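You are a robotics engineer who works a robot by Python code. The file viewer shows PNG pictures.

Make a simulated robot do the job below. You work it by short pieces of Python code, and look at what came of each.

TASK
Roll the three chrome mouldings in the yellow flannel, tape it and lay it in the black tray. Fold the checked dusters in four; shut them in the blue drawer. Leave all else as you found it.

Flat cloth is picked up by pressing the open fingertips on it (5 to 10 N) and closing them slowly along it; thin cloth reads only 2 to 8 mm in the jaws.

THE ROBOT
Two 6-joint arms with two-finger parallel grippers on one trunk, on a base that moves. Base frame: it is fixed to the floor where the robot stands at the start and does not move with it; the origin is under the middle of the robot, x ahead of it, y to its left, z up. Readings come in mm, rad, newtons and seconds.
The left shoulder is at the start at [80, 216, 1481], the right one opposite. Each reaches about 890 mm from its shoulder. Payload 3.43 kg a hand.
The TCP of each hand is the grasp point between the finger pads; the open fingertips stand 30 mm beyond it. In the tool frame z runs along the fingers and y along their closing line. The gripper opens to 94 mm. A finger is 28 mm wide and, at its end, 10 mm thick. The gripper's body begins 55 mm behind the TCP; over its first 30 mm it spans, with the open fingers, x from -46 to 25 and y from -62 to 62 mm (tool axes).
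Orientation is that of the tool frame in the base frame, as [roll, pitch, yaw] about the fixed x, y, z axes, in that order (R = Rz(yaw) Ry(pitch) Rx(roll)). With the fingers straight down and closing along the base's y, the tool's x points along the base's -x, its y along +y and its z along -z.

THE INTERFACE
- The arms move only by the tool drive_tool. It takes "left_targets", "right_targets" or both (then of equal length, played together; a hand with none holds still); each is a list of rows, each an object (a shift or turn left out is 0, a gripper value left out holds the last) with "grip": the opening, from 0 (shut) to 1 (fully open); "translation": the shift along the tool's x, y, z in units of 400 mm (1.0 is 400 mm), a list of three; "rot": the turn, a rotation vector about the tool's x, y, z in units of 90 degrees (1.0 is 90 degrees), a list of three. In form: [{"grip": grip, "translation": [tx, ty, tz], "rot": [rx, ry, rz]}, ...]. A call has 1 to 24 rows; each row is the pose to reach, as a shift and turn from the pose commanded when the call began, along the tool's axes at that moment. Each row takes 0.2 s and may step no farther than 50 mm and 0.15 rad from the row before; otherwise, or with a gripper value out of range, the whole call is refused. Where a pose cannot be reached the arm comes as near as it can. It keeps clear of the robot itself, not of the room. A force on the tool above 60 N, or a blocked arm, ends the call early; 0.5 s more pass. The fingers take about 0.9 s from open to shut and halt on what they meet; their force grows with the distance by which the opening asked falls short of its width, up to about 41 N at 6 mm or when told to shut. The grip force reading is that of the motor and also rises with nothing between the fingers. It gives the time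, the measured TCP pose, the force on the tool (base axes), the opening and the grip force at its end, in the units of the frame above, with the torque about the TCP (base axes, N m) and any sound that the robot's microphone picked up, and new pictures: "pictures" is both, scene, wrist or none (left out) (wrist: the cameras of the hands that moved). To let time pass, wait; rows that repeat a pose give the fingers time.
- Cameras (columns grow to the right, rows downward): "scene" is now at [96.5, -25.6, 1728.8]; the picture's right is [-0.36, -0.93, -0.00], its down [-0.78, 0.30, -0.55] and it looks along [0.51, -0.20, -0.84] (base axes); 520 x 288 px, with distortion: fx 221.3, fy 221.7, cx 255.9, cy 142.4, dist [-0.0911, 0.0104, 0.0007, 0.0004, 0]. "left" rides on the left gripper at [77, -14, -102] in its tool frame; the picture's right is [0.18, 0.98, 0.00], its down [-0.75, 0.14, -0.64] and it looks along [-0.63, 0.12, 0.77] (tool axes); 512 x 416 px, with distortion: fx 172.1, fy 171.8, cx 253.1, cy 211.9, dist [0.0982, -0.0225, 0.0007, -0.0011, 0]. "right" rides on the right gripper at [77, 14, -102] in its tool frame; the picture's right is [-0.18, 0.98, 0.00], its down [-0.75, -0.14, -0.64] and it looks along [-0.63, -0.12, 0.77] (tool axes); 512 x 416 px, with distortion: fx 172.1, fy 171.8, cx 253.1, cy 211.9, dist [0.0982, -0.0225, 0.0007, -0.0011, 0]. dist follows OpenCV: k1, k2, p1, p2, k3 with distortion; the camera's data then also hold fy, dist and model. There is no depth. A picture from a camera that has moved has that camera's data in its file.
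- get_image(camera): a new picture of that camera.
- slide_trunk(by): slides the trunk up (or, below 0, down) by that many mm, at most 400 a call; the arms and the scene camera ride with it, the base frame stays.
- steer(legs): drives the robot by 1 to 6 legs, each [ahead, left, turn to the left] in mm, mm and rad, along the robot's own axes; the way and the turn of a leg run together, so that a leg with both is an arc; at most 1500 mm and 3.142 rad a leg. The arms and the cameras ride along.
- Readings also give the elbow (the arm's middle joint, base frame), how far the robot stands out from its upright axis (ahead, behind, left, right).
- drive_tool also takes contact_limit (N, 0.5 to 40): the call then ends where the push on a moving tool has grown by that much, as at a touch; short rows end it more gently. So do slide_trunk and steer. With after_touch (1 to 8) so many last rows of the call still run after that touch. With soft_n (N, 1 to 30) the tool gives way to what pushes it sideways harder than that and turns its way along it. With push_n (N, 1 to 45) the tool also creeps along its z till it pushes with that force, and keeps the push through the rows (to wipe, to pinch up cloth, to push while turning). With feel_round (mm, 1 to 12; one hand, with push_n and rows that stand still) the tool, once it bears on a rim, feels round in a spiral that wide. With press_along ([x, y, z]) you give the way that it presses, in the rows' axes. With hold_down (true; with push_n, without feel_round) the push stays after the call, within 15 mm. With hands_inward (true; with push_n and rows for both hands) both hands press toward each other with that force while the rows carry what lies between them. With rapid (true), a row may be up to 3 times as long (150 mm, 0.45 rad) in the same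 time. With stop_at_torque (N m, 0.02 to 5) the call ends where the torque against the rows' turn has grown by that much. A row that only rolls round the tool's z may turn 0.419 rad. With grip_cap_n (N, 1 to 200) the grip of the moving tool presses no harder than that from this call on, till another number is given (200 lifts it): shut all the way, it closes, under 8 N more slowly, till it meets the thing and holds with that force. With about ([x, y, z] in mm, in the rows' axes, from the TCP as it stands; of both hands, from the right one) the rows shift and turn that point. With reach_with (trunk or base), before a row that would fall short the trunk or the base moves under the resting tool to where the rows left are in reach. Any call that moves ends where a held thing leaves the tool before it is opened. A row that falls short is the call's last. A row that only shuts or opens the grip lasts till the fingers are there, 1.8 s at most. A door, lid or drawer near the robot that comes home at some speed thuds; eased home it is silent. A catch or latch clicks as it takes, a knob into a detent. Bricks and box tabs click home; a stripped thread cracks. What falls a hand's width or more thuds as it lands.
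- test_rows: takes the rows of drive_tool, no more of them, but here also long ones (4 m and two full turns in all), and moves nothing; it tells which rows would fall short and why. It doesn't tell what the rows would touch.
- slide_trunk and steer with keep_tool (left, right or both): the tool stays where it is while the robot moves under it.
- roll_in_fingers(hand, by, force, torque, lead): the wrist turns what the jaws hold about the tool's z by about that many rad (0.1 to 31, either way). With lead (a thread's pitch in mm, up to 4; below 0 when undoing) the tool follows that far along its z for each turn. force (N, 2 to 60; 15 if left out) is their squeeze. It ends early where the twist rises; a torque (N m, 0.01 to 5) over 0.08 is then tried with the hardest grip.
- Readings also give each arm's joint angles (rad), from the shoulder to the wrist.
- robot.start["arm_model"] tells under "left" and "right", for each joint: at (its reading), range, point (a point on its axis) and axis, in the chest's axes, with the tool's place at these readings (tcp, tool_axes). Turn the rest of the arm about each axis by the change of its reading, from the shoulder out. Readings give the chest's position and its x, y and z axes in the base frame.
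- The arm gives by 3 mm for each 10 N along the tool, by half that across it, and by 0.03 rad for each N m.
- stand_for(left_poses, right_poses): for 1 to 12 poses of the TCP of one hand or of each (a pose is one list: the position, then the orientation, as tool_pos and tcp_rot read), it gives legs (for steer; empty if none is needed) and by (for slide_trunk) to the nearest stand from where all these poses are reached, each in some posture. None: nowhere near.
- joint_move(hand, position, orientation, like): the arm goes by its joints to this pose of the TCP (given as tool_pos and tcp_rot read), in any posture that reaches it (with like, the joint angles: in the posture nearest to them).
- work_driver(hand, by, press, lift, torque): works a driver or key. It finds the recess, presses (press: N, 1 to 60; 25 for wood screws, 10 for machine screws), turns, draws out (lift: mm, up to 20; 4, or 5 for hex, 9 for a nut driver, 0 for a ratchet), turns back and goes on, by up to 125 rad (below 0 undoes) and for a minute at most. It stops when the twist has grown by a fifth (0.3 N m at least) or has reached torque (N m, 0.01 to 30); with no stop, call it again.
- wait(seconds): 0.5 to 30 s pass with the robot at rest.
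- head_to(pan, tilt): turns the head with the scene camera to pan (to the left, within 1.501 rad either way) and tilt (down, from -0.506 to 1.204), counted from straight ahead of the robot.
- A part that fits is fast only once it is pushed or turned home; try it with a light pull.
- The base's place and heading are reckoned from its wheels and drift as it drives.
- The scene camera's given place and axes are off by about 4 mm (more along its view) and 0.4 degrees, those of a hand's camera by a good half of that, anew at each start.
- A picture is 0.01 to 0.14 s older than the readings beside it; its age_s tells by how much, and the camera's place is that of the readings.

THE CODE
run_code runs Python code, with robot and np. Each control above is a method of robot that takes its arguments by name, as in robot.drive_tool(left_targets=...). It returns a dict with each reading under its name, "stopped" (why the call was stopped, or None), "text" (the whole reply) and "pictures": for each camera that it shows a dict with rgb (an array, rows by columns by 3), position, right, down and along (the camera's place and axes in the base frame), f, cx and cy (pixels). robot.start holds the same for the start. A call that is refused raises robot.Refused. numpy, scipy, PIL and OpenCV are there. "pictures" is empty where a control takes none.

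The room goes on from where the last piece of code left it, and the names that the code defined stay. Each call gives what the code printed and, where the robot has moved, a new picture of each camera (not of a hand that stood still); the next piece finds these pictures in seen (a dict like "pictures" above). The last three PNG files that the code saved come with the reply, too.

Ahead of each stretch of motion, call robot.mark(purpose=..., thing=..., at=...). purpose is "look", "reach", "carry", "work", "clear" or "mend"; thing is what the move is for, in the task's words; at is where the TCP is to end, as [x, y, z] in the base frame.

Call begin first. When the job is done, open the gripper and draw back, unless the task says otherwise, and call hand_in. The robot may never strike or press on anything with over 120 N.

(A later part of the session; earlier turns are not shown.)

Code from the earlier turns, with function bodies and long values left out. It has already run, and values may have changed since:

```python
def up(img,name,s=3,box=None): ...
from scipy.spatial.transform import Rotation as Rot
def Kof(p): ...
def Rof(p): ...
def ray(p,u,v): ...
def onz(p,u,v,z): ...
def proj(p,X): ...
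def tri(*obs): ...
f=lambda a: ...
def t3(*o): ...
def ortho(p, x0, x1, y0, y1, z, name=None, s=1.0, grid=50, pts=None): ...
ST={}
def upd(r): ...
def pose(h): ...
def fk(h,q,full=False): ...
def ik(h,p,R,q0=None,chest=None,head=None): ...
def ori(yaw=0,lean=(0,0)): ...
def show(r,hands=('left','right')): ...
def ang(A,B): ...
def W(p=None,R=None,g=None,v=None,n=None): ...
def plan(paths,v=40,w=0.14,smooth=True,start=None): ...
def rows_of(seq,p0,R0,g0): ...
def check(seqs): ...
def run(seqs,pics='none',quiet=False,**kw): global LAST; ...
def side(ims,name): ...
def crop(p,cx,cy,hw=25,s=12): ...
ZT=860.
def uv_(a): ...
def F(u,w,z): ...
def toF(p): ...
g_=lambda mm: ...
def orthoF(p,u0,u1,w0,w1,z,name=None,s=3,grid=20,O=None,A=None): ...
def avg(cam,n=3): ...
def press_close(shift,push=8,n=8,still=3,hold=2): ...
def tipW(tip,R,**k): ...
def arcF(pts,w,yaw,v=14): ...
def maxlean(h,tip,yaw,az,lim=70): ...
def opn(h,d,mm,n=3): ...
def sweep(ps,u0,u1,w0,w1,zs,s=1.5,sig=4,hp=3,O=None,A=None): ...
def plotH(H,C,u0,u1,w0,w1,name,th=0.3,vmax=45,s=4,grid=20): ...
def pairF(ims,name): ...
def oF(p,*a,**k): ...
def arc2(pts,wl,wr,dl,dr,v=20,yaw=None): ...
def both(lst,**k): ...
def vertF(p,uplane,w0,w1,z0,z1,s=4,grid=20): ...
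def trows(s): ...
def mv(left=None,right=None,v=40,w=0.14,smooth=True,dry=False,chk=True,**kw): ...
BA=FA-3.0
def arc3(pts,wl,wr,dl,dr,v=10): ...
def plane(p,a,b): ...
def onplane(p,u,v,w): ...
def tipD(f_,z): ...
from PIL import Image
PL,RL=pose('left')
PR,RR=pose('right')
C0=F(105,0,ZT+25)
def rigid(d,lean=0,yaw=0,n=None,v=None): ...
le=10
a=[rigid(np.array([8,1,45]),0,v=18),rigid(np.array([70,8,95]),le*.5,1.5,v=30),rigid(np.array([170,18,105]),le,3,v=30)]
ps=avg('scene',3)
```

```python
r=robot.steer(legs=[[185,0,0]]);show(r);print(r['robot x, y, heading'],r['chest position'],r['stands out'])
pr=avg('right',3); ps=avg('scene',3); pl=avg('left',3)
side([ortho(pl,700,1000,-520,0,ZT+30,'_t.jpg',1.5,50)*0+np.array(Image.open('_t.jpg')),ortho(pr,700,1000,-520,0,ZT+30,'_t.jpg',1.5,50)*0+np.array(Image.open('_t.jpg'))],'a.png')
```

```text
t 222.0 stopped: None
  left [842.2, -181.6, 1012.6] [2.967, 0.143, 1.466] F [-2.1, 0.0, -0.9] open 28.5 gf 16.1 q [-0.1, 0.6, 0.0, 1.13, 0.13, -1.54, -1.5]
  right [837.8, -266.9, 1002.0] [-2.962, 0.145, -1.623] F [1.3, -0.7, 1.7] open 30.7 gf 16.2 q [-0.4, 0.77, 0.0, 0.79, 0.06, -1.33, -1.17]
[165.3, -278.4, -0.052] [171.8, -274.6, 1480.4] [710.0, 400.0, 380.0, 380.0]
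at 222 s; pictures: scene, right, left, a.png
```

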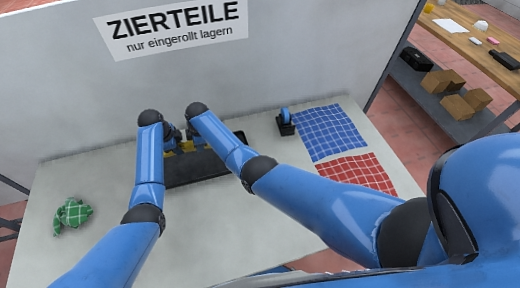

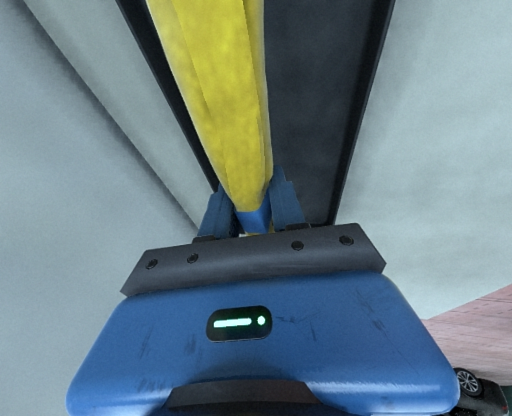

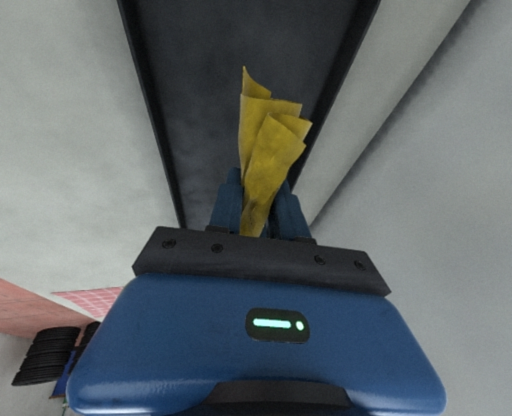

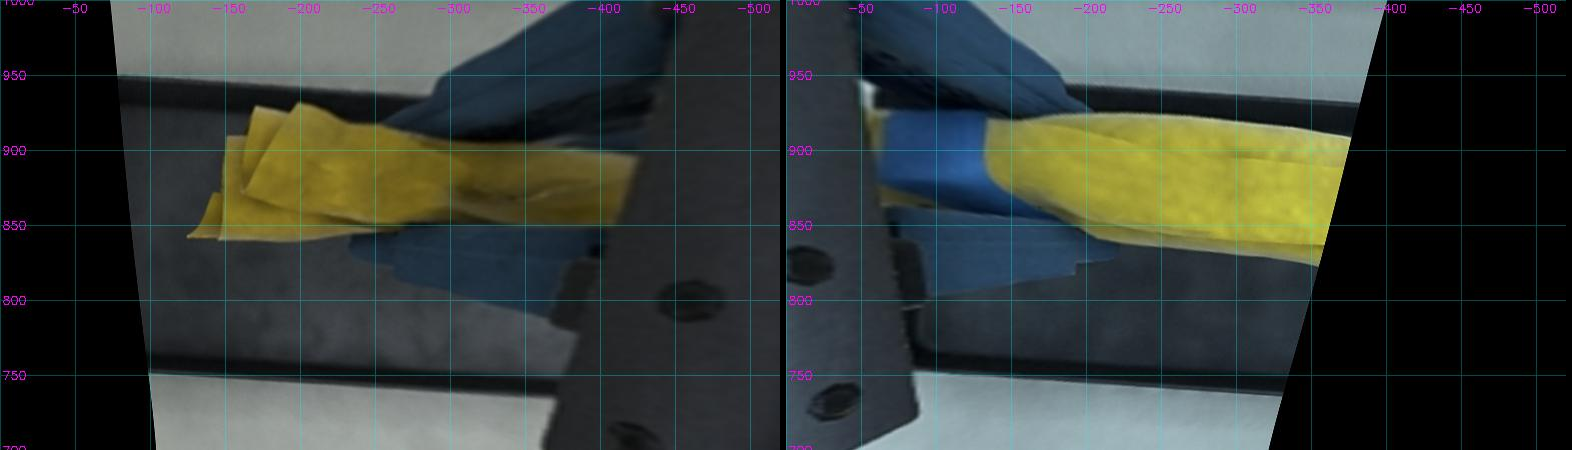

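```python
r=robot.slide_trunk(by=-99,contact_limit=10);show(r);print(r['robot x, y, heading'],r['chest position'])
pr=avg('right',3); ps=avg('scene',3); pl=avg('left',3)
up(ps['rgb'],'b.png',6,(120,100,280,210))
```

```text
t 229.5 stopped: None
  left [839.8, -181.4, 915.1] [2.962, 0.147, 1.47] F [-0.4, 0.7, 0.7] open 28.5 gf 15.7 q [-0.1, 0.6, 0.0, 1.12, 0.13, -1.53, -1.5]
  right [836.0, -266.6, 907.1] [-2.96, 0.141, -1.621] F [-1.0, -0.6, 7.9] open 30.7 gf 16.0 q [-0.4, 0.77, 0.0, 0.78, 0.06, -1.33, -1.17]
[165.0, -278.4, -0.052] [168.1, -274.3, 1383.6]
at 230 s; pictures: scene, right, left, b.png
```

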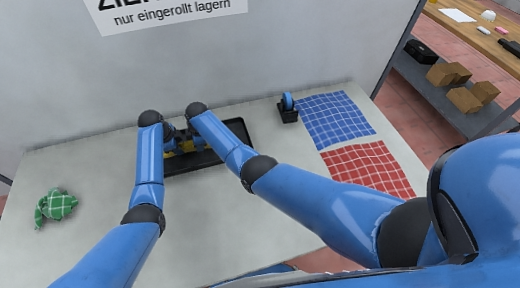

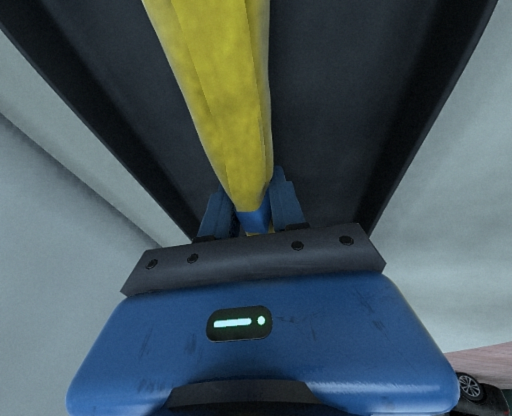

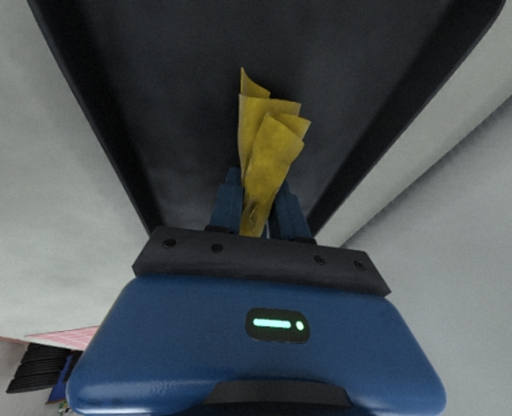

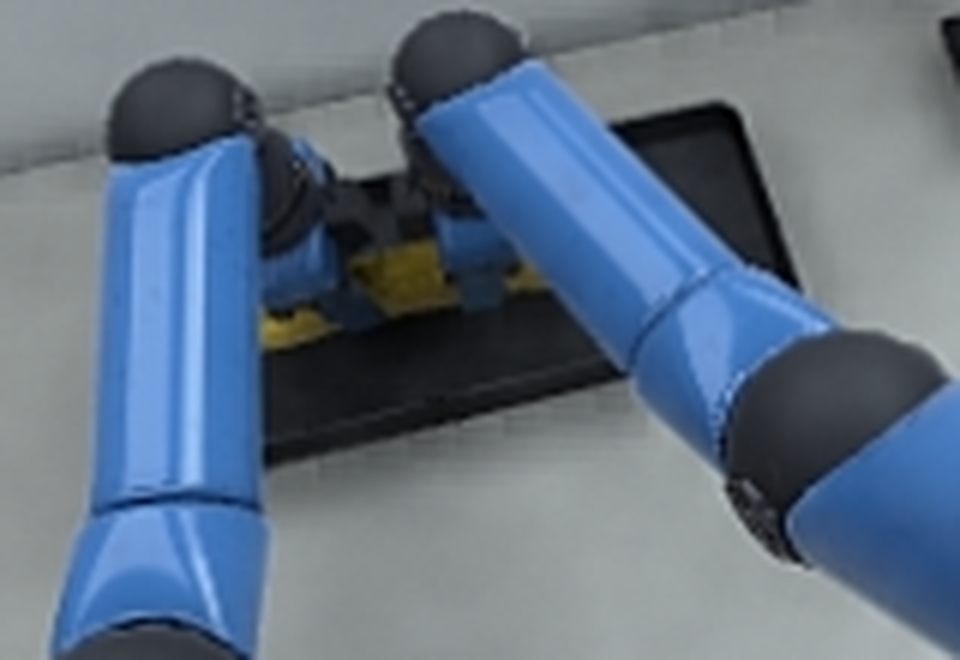

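```python
robot.mark(purpose='clear',thing='taped flannel roll in the black tray',at=[836,-267,907])
r=mv(right=[W(g=g_(33),n=1),W(g=g_(58),n=5)],grip_cap_n=200,smooth=False)
print(ST['left_opening'])
pr=avg('right',3); ps=avg('scene',3); pl=avg('left',3)
up(pr['rgb'],'a.png',5,(180,110,350,260)); up(ps['rgb'],'b.png',8,(140,120,250,190))
import time
```

```text
t 231.9 stopped: None
  right [836.3, -266.4, 906.9] [-2.962, 0.141, -1.623] F [-2.0, -0.7, 2.7] open 57.6 gf 0.1 q [-0.4, 0.77, 0.0, 0.78, 0.06, -1.33, -1.17]
  >> right joints allow a turn about the tool's z of: [4.189, -1.745]
28.5
at 232 s; pictures: scene, right, a.png, b.png
```

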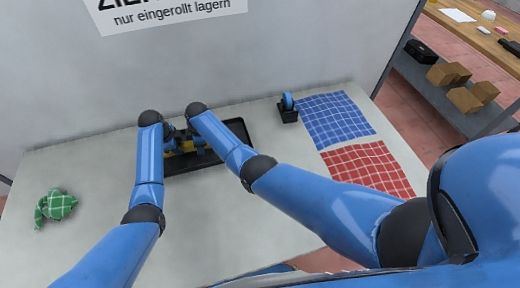

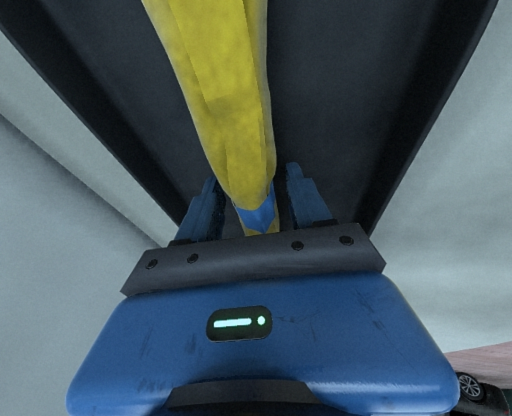

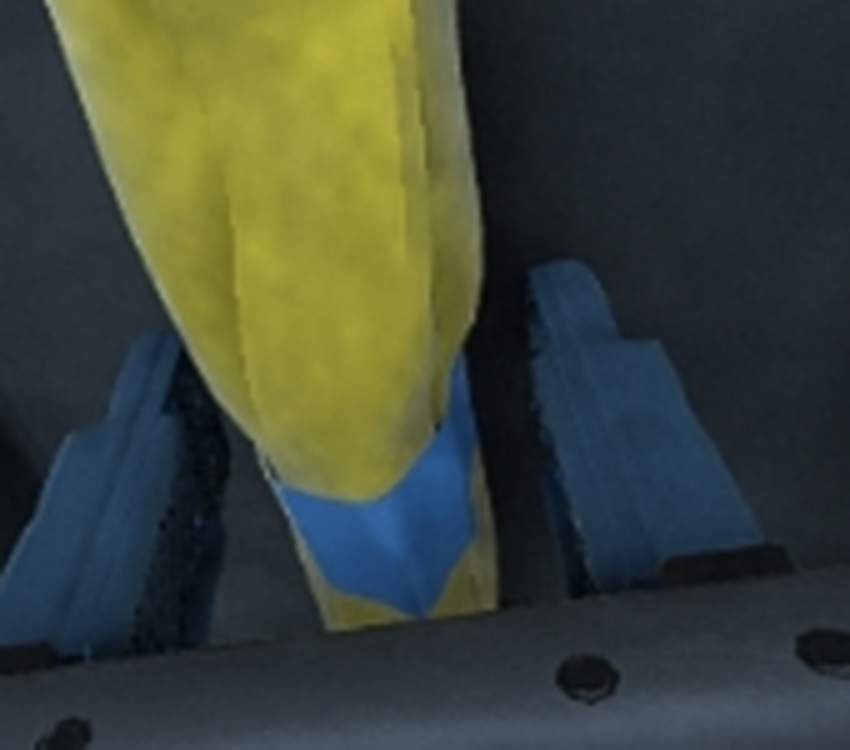

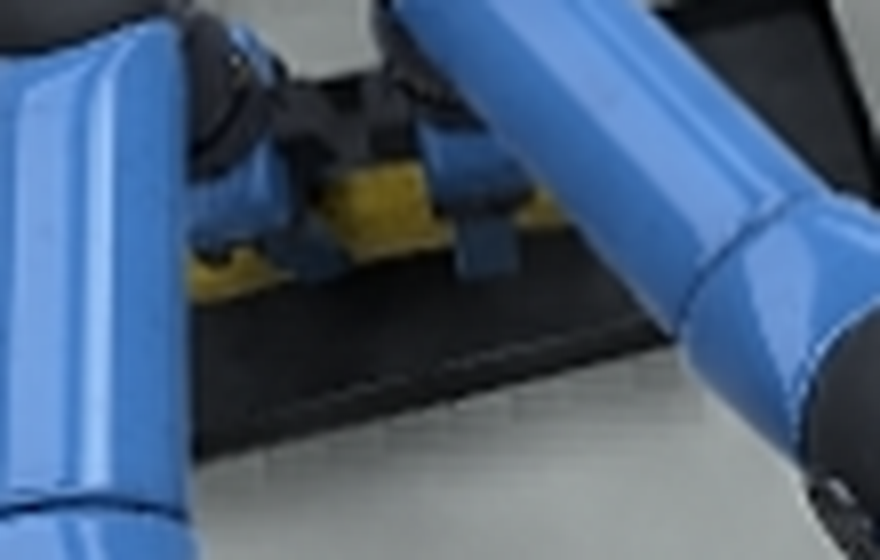

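```python
PL,RL=pose('left');PR,RR=pose('right')
robot.mark(purpose='clear',thing='taped flannel roll in the black tray',at=[790,-120,985])
r=mv(left=[W(g=g_(31),n=1),W(PL+[0,0,-3],g=g_(66),n=7),W(n=1)],right=[W(n=1),W(g=g_(70),n=7),W(n=1)],grip_cap_n=200,smooth=False)
pr=avg('right',3); ps=avg('scene',3); pl=avg('left',3)
up(pr['rgb'],'a.png',5,(180,110,350,260)); up(pl['rgb'],'c.png',4,(180,50,350,260)); up(ps['rgb'],'b.png',12,(20,170,100,240))
```

```text
t 234.9 stopped: None
  left [840.3, -181.9, 912.3] [2.965, 0.145, 1.47] F [-0.4, 0.9, 0.6] open 65.6 gf 0.1 q [-0.1, 0.6, 0.0, 1.11, 0.13, -1.52, -1.5]
  right [836.6, -266.3, 906.6] [-2.964, 0.142, -1.623] F [-0.2, -0.1, 3.6] open 69.8 gf 0.1 q [-0.4, 0.78, 0.0, 0.77, 0.06, -1.33, -1.17]
  >> left joints allow a turn about the tool's z of: [1.396, -2.443] | right joints allow a turn about the tool's z of: [4.189, -1.745]
at 235 s; pictures: scene, right, left, a.png, c.png, b.png
```

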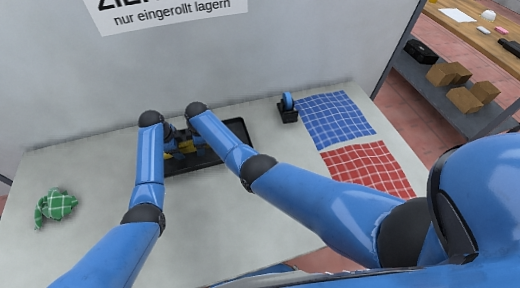

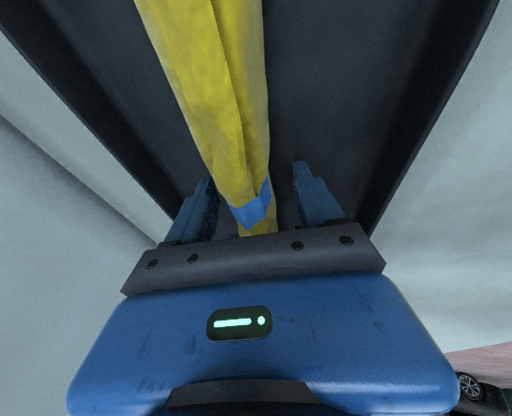

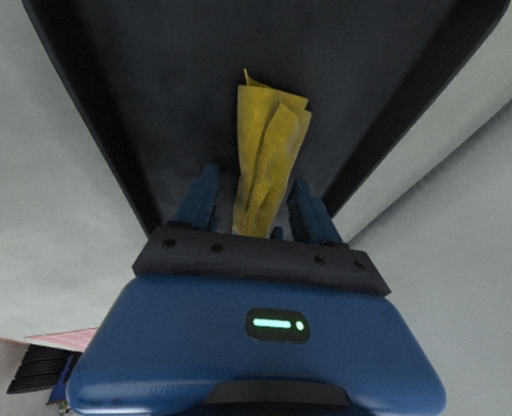

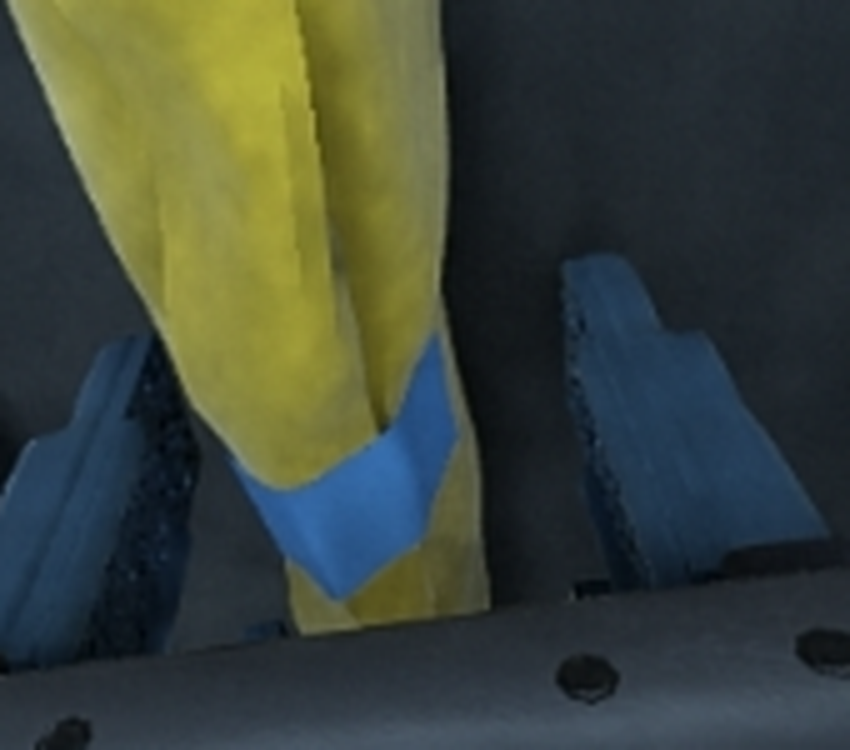

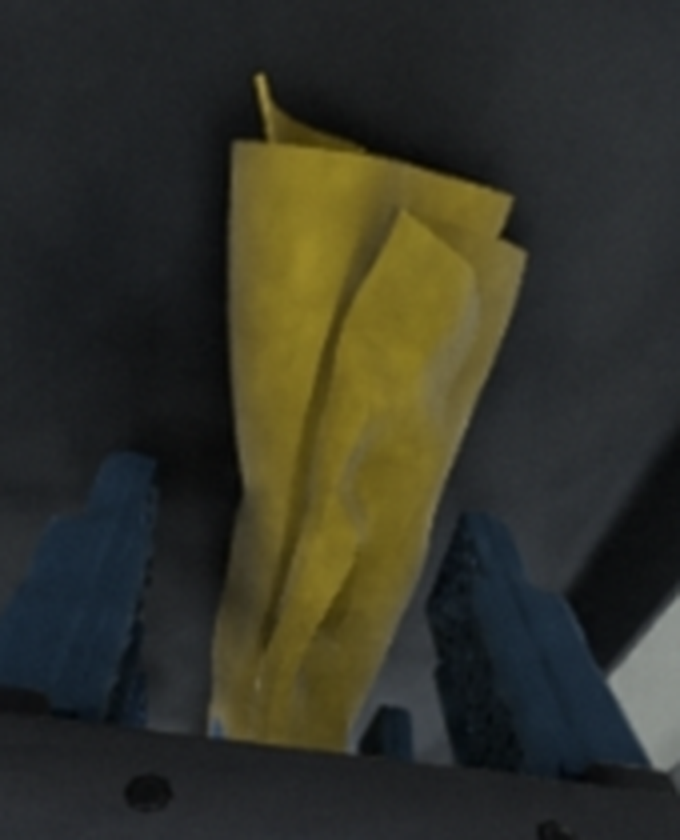

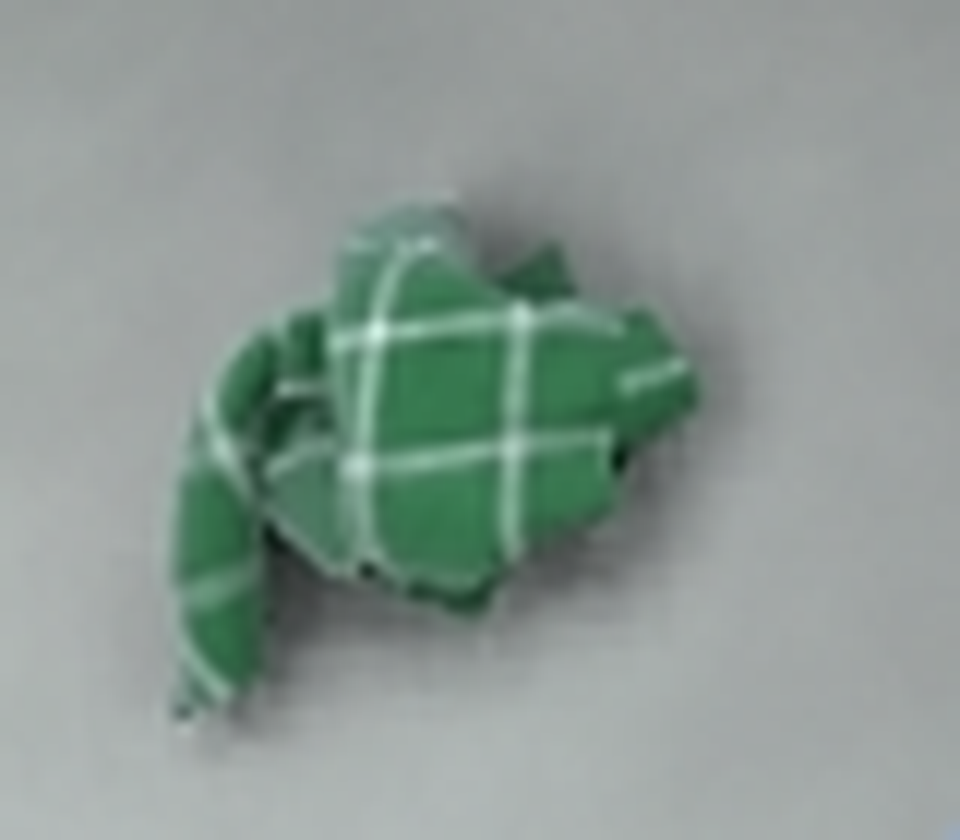

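```python
ps=avg('scene',8); PS_G0=ps
ortho(ps,600,920,180,500,ZT+2,'a.png',3,20)
print(onz(ps,20+180/12,170+715/12,ZT+2))
SH=np.array(ST['chest position'])+np.array(ST['chest axes']).T@np.array([80,216,0]);print(SH)
for z in (860,900,960,1000):
  out=[]
  for le in (0,10,20,30,40):
    R=ori(0,(le,48));out.append((le,ik('left',np.array([690,420,z])-30*R[:,2],R,q0=[.8,.6,0,1,0,-1.4,-.8])[1]))
  print(z,out)
```

```text
[698.27360398 404.2737543  862.        ]
[ 259.9656  -63.0904 1383.5544]
860 [(0, 18.1), (10, 0.0), (20, 0.0), (30, 0.0), (40, 0.0)]
900 [(0, 6.7), (10, 0.0), (20, 0.0), (30, 0.0), (40, 0.0)]
960 [(0, 0.0), (10, 0.0), (20, 0.0), (30, 0.0), (40, 0.0)]
1000 [(0, 0.0), (10, 0.0), (20, 0.0), (30, 0.0), (40, 0.0)]
at 235 s; pictures: a.png
```

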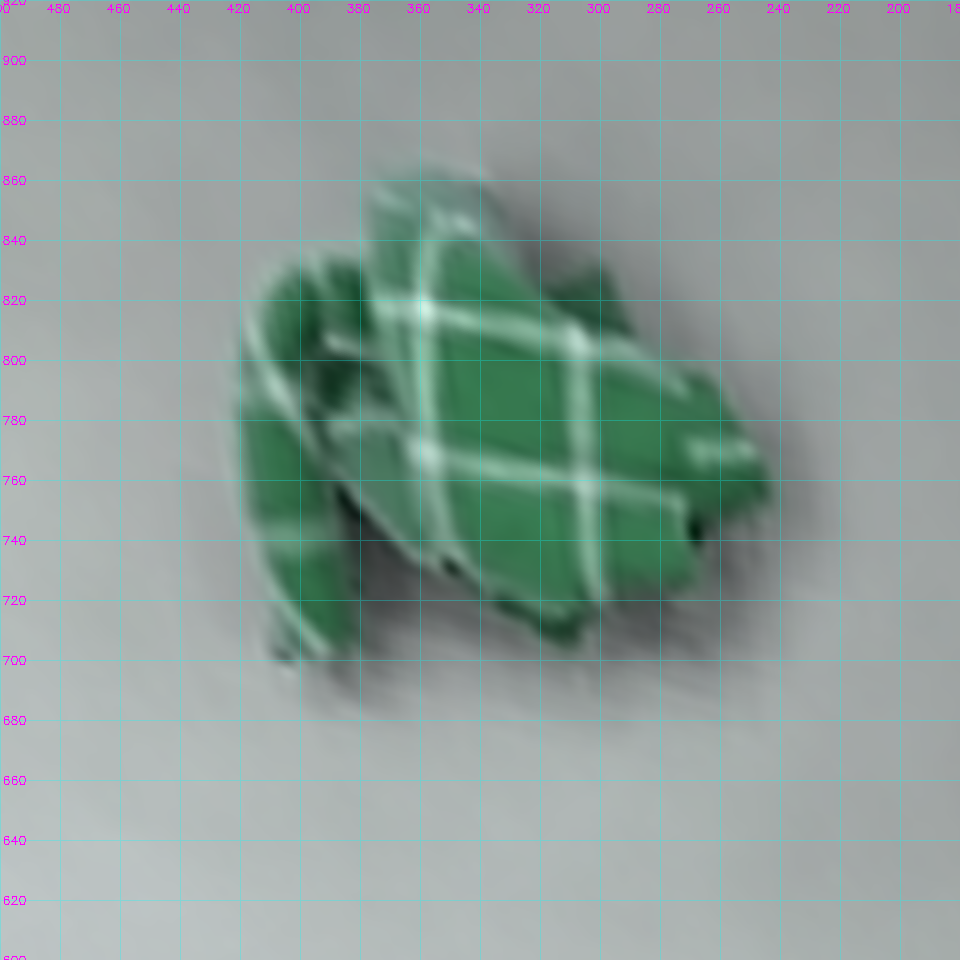

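```python
PL,RL=pose('left');PR,RR=pose('right')
RG=ori(0,(16,45))
L=[W(PL-RL[:,2]*65,RL,v=25),tipW([750,20,975],ori(-60,(18,15)),g=g_(60)),tipW([700,260,975],ori(-15,(18,38)),g=g_(55)),tipW([690,380,950],RG,g=g_(50),v=30)]
Rr=[W(PR-RR[:,2]*65,RR,v=25),tipW([750,-290,965],ori(70,(16,0))),tipW([660,-330,960],ori(45,(16,0))),tipW([620,-350,955],ori(30,(16,0)),g=g_(50))]
robot.mark(purpose='reach',thing='green checked duster',at=[685,375,980])
if mv(left=L,right=Rr,dry=True):
    r=mv(left=L,right=Rr)
    pl=avg('left',5); ps=avg('scene',4); PL_G1=pl
    up(pl['rgb'],'a.png',4,(120,40,400,260)); up(ps['rgb'],'b.png',8,(130,110,260,190))
```

```text
every row is in reach
check left 21 rows; bad [] max joint step 0.13 end q [0.86, 0.62, 0.0, 1.28, 0.0, -1.62, -0.8]
check right 21 rows; bad [] max joint step 0.12 end q [-0.48, 0.09, 0.0, 2.1, -0.12, -1.93, -0.16]
t 239.8 stopped: None
  left [685.4, 375.0, 980.4] [2.941, 0.199, 3.117] F [1.2, 0.9, -0.4] open 50.6 gf 0.2 q [0.86, 0.62, 0.0, 1.27, 0.01, -1.61, -0.81]
  right [611.0, -350.5, 980.7] [-3.0, 0.246, -2.6] F [-0.8, -1.2, 3.4] open 50.6 gf 0.1 q [-0.48, 0.08, 0.0, 2.1, -0.12, -1.92, -0.16]
  >> left joints allow a turn about the tool's z of: [2.094, -3.665] | right joints allow a turn about the tool's z of: [3.142, -2.793]
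at 240 s; pictures: scene, right, left, a.png, b.png
```

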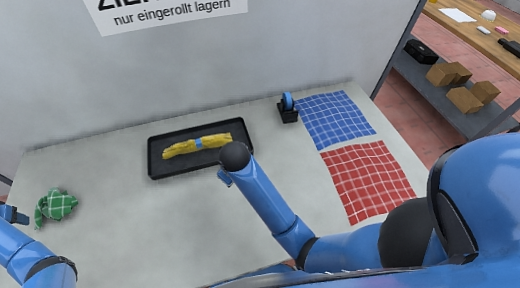

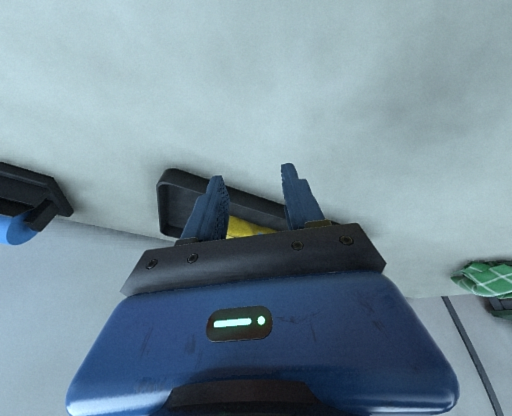

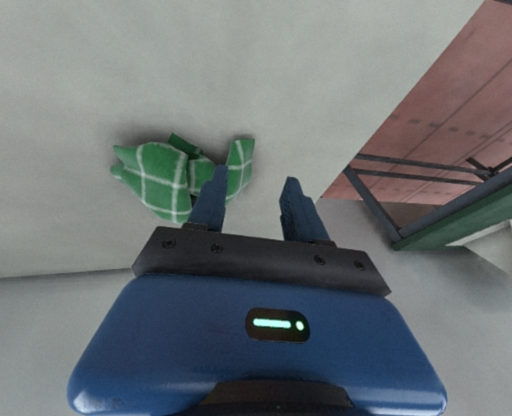

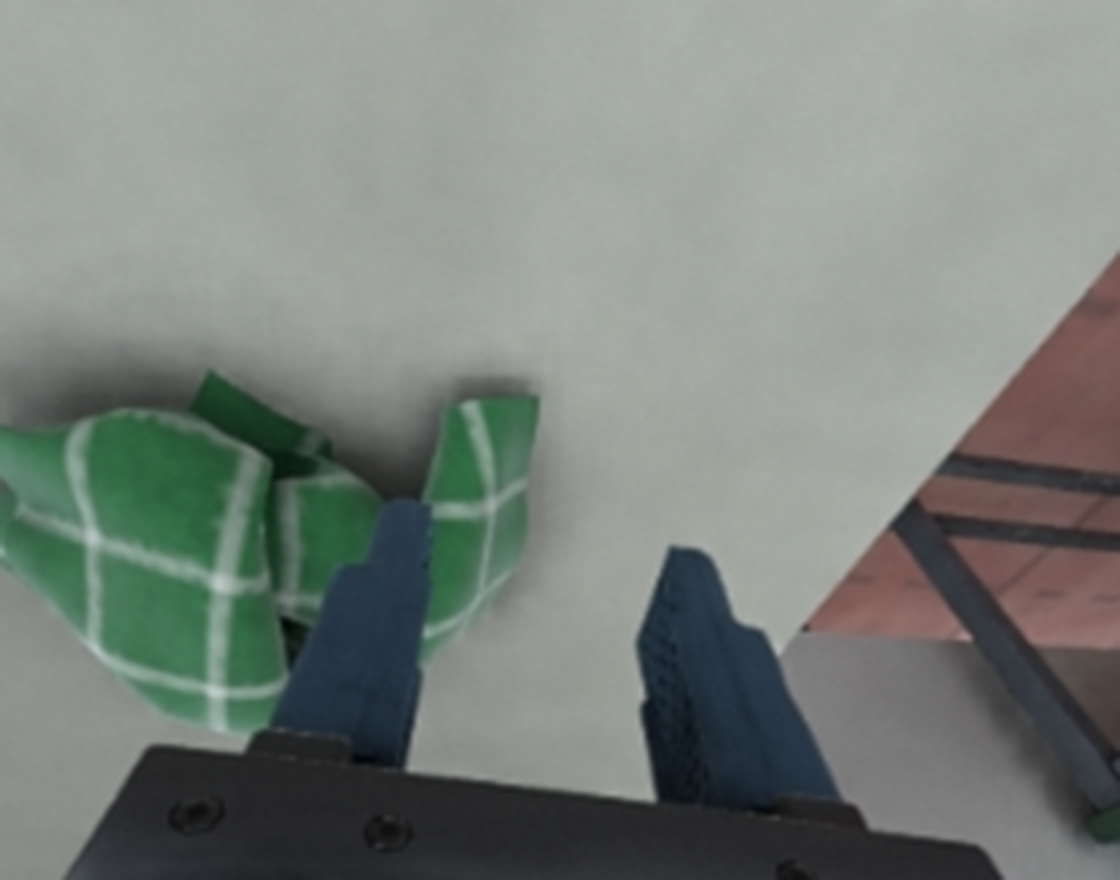

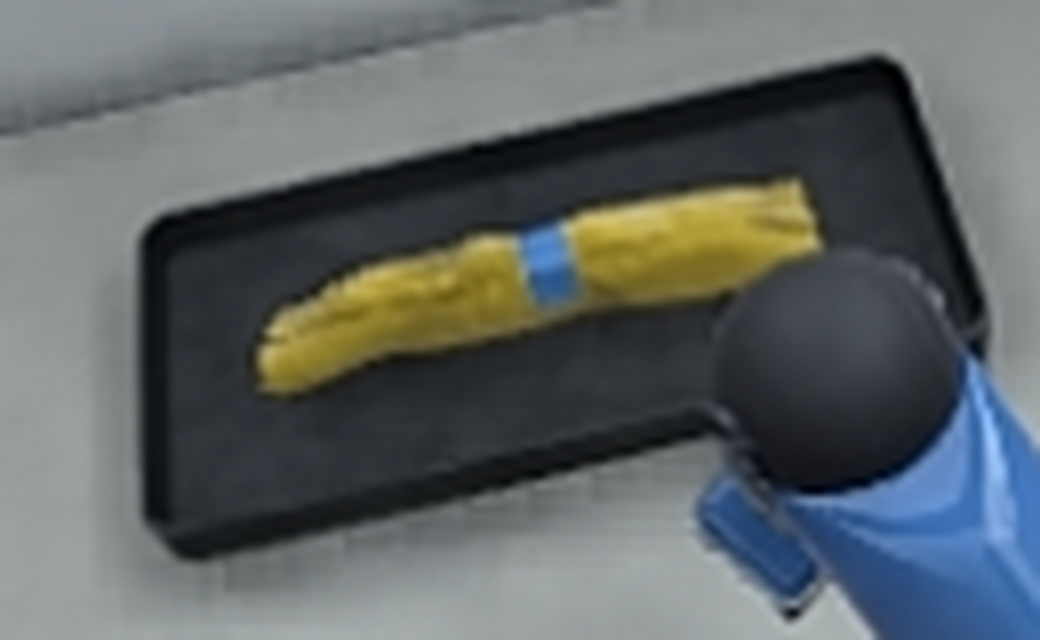

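```python
pl=PL_G1
up(pl['rgb'],'a.png',7,(100,110,280,240))
ortho(pl,640,900,220,480,ZT+8,'b.png',4,20)
pr=avg('right',6); PR_G1=pr
up(pr['rgb'],'c.png',12,(440,245,512,315))
print(tri((pl,254.2,138.8),(PS_G0,34.7,229.3)))
print(tri((pl,172.2,132.6),(PS_G0,20+480/12-.5,170+610/12-.5)))
for z in (0,10,20): print(z,onz(pl,254.2,138.8,ZT+z),onz(pl,232,140.5,ZT+z),onz(pl,172.2,132.6,ZT+z))
```

```text
(array([690.2, 391. , 877.8]), [0.6, 0.6])
(array([700.6, 304.5, 867.9]), [1.4, 1.4])
0 [699.37360308 395.89122525 860.        ] [704.57053234 368.87920704 860.        ] [703.61501439 303.15946739 860.        ]
10 [693.80368134 393.08458433 870.        ] [698.74000599 367.42710764 870.        ] [697.83240333 305.0029424  870.        ]
20 [688.2337596  390.27794341 880.        ] [692.90947964 365.97500823 880.        ] [692.04979228 306.84641741 880.        ]
at 240 s; pictures: a.png, b.png, c.png
```

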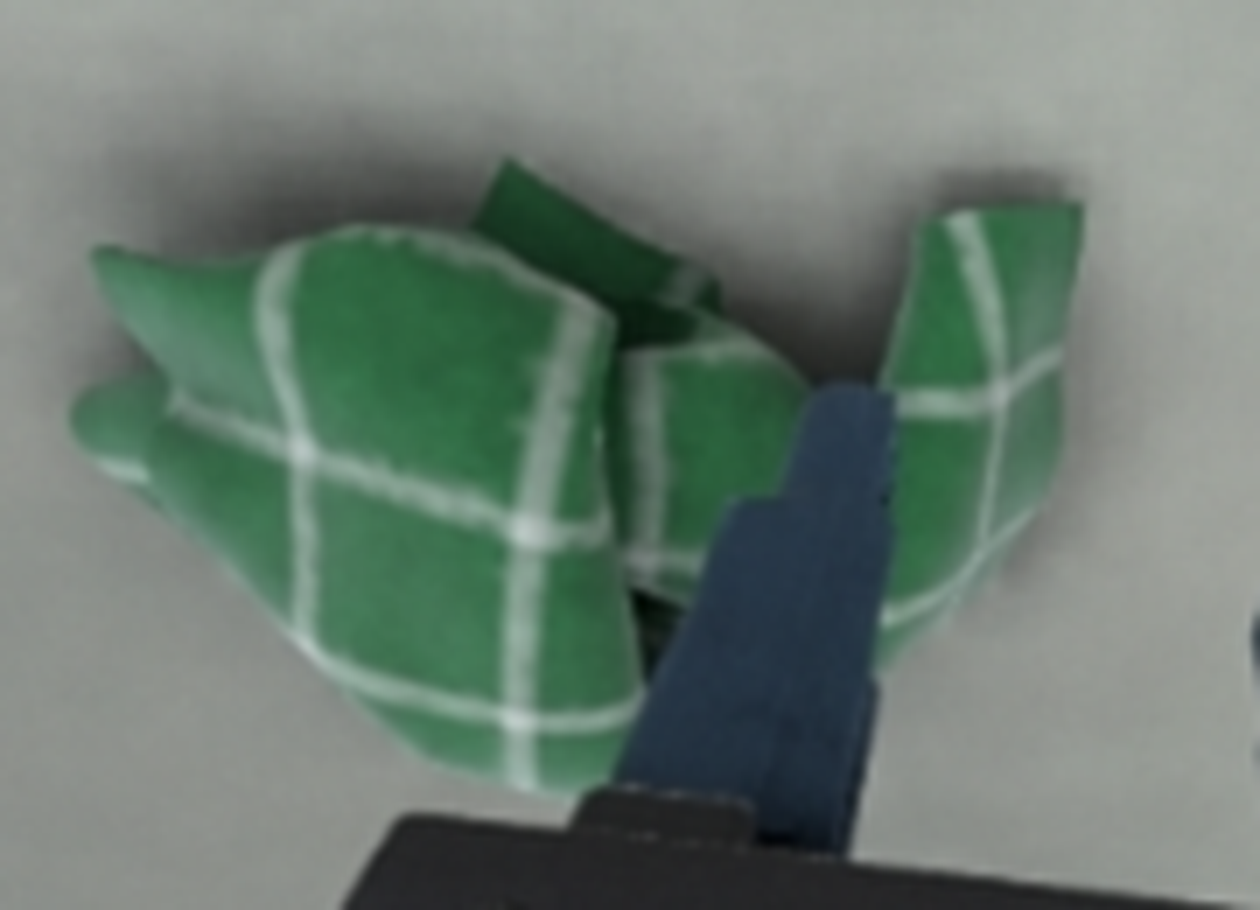

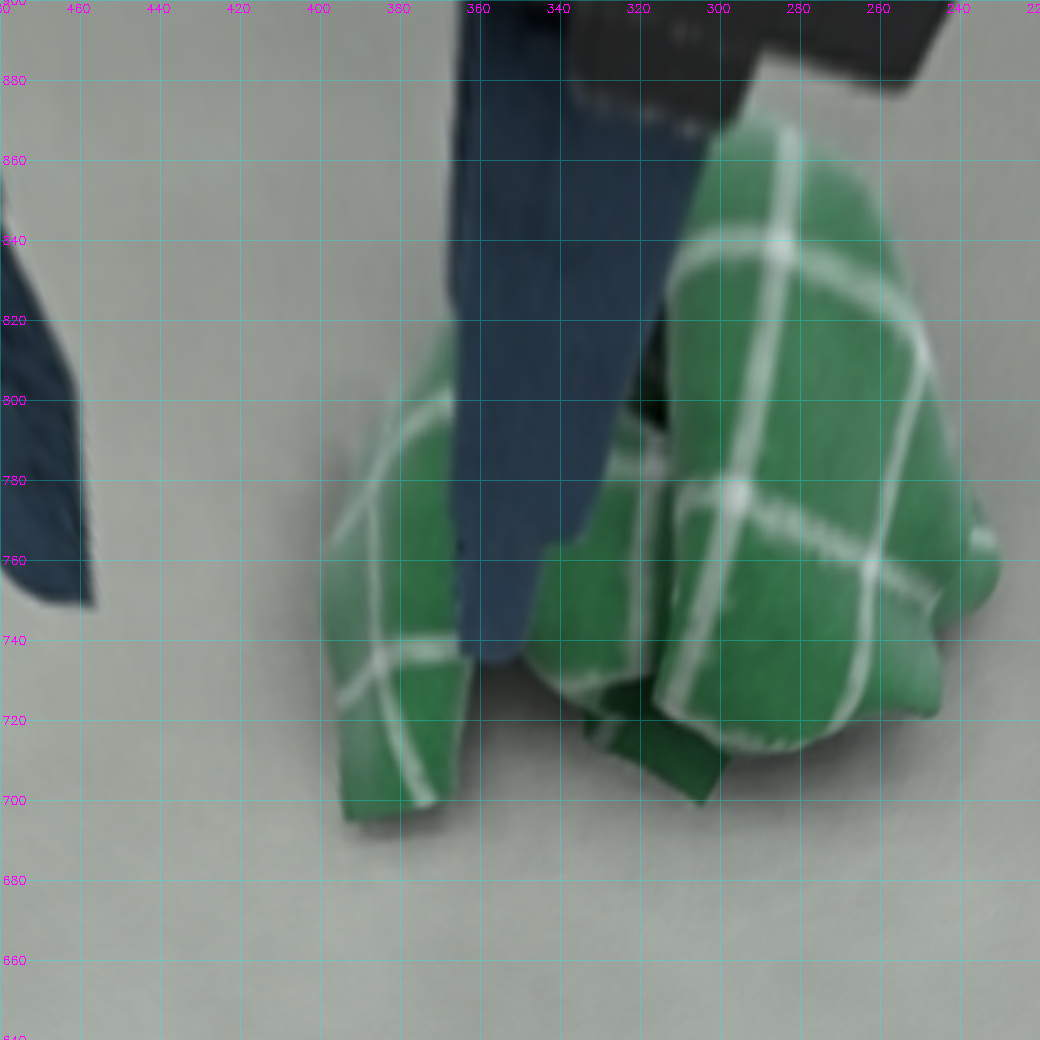

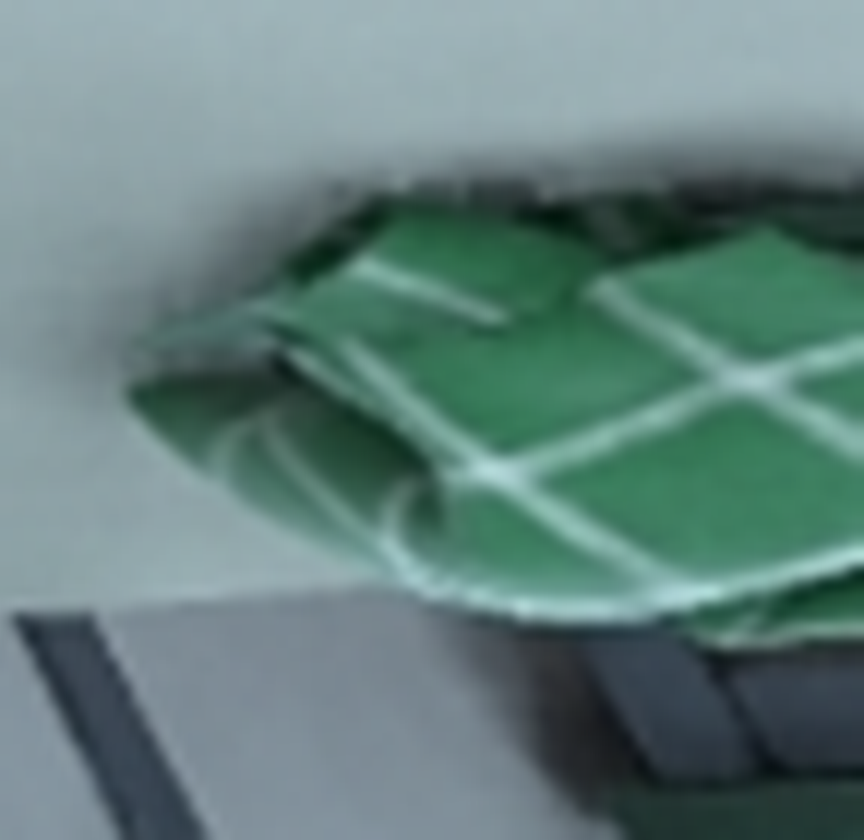

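```python
for le,az in ((12,0),(16,0),(20,0),(15,15),(12,20)):
    R=ori(0,(le,az));print(le,az,ik('left',np.array([702,381,863])-30*R[:,2],R))
for tip in ([640,300,1100],[600,200,1280],[600,0,1290],[600,-150,1290],[560,-150,1250]):
    az=np.degrees(np.arctan2(tip[1]-SH[1],tip[0]-SH[0]))
    o=[]
    for le in (20,30,40,50,60,70,80):
        R=ori(az*.5,(le,az*.5));q,e=ik('left',np.array(tip)-30*R[:,2],R);o.append((le,e))
    print(tip,round(az),o)
```

```text
12 0 (array([ 0.9 ,  0.77,  0.  ,  0.74,  0.16, -1.37, -0.87]), 0.0)
16 0 (array([ 0.92,  0.72,  0.  ,  0.82,  0.22, -1.36, -0.89]), 0.0)
20 0 (array([ 0.94,  0.68,  0.  ,  0.88,  0.28, -1.34, -0.92]), 0.0)
15 15 (array([ 0.89,  0.68,  0.  ,  0.89,  0.15, -1.36, -0.86]), 0.0)
12 20 (array([ 0.88,  0.72,  0.  ,  0.84,  0.1 , -1.37, -0.83]), 0.0)
[640, 300, 1100] 44 [(20, 25.2), (30, 0.0), (40, 0.0), (50, 0.0), (60, 0.0), (70, 0.0), (80, 0.0)]
[600, 200, 1280] 38 [(20, 132.3), (30, 102.1), (40, 71.3), (50, 40.3), (60, 18.9), (70, 27.7), (80, 28.6)]
[600, 0, 1290] 11 [(20, 165.5), (30, 143.3), (40, 125.1), (50, 113.2), (60, 109.8), (70, 116.0), (80, 114.4)]
[600, -150, 1290] -14 [(20, 162.6), (30, 139.4), (40, 119.9), (50, 106.8), (60, 102.6), (70, 108.8), (80, 108.3)]
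[560, -150, 1250] -16 [(20, 162.9), (30, 144.3), (40, 130.0), (50, 122.0), (60, 121.7), (70, 123.1), (80, 103.4)]
at 240 s; pictures: none, as the robot has not moved
```

```python
def leanrange(h,dx,dz,dy=0,yaw=0):
    sh=np.array([80,216 if h=='left' else -216,0.]);ok=[]
    q=[0,.5,0,1.5,0,-1.5,0]
    for le in range(-40,101,10):
        R=ori(yaw,(le,0));qq,e=ik(h,sh+[dx,dy,dz]-30*R[:,2],R,q0=[0,.5,0,1.5,0,-1.5,0],chest=[0,0,0],head=0)
        if e<1: ok.append(le)
    return f'{ok[0]}..{ok[-1]}' if ok else '-'
dxs=(100,150,200,250,300,400,500,600,700,800)
print('dz  ',*[f'{d:>8}' for d in dxs])
for dz in (-100,-150,-200,-250,-300,-350,-400,-450,-500,-550,-620,-700):
    print(dz,*[f'{leanrange("left",d,dz):>8}' for d in dxs])
```

```text
dz        100      150      200      250      300      400      500      600      700      800
-100        -        -        -        -        -        -  60..100  50..100  10..100  40..100
-150        -        -        -        -        -        -  60..100  40..100  10..100  30..100
-200        -        -        -        -        - 100..100  50..100 -20..100  10..100  30..100
-250        -        -        - 100..100 100..100  80..100  40..100  30..100  10..100  30..100
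-300        -        - 100..100  90..100  80..100  40..100  30..100 -20..100  10..100  40..100
-350        -        -  90..100  70..100  70..100  30..100  20..100 -10..100  10..100   40..90
-400 100..100 100..100  60..100  60..100  20..100  20..100  10..100 -10..100  10..100   50..80
-450  90..100  40..100  10..100  10..100  10..100  10..100   0..100 -10..100  20..100   60..60
-500   0..100   0..100   0..100   0..100   0..100   0..100 -30..100   0..100   20..90        -
-550 -10..100 -10..100 -10..100 -10..100 -10..100 -10..100 -20..100    0..90   30..70        -
-620 -30..100 -20..100 -20..100 -20..100 -30..100 -30..100  -10..90   10..70        -        -
-700  -40..80  -40..80  -40..80  -40..80  -30..80  -20..80    0..70        -        -        -
at 240 s; pictures: none, as the robot has not moved
```

```python
RG=ori(0,(16,0))
robot.mark(purpose='reach',thing='green checked duster',at=[698,381,895])
r=mv(left=[tipW([698,381,900],RG,v=25),tipW([706,381,866],RG,v=14)])
pl=avg('left',4)
up(pl['rgb'],'a.png',5,(120,90,350,250))
```

```text
t 241.6 stopped: None
  left [697.8, 381.3, 894.3] [3.136, 0.272, 3.14] F [0.3, 0.0, 1.2] open 50.6 gf 0.1 q [0.91, 0.73, 0.0, 0.81, 0.21, -1.36, -0.88]
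  >> left joints allow a turn about the tool's z of: [2.094, -3.84]
at 242 s; pictures: scene, left, a.png
```

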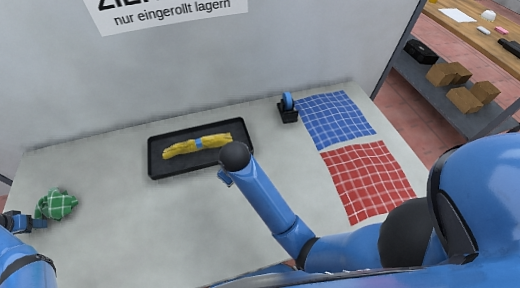

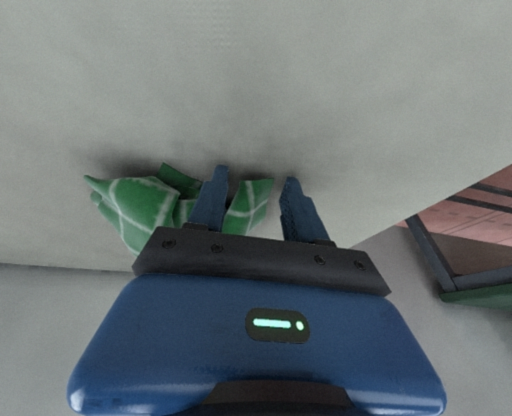

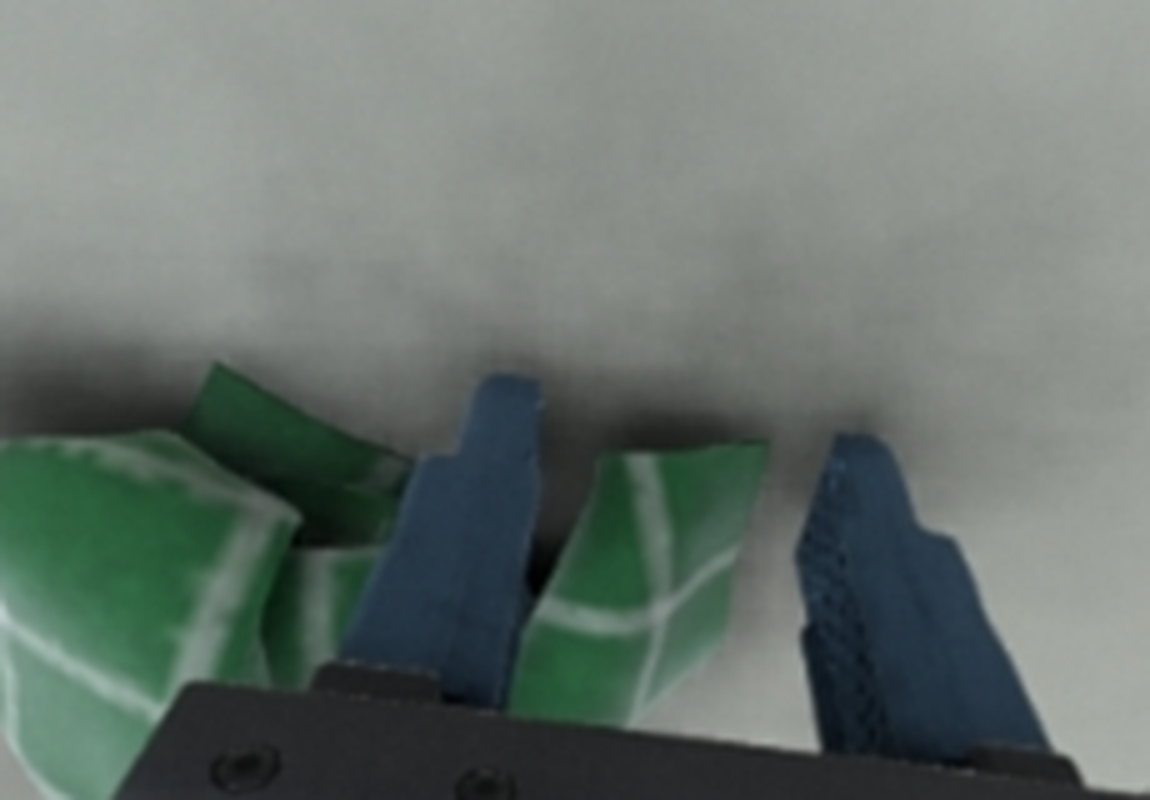

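```python
PL_G2=pl
print(tri((PL_G1,254.2,138.8),(pl,120+768/5-.5,90+442/5-.5)))
print(tri((PL_G1,100+925/7-.5,110+212/7-.5),(pl,120+600/5-.5,90+455/5-.5)))
print(tri((PL_G1,100+997/7-.5,110+397/7-.5),(pl,120+662/5-.5,90+612/5-.5)))
print(tri((PL_G1,172.2,132.6),(pl,120+216/5-.5,90+362/5-.5)))
up(pl['rgb'],'a.png',6,(70,140,310,270))
```

```text
(array([700.7, 396. , 857.6]), [0.5, 0.5])
(array([697.4, 366.4, 870.5]), [0.5, 0.5])
(array([726.3, 381.8, 879.6]), [0.1, 0.1])
(array([704.9, 302.3, 857.1]), [0.5, 0.5])
at 242 s; pictures: a.png
```

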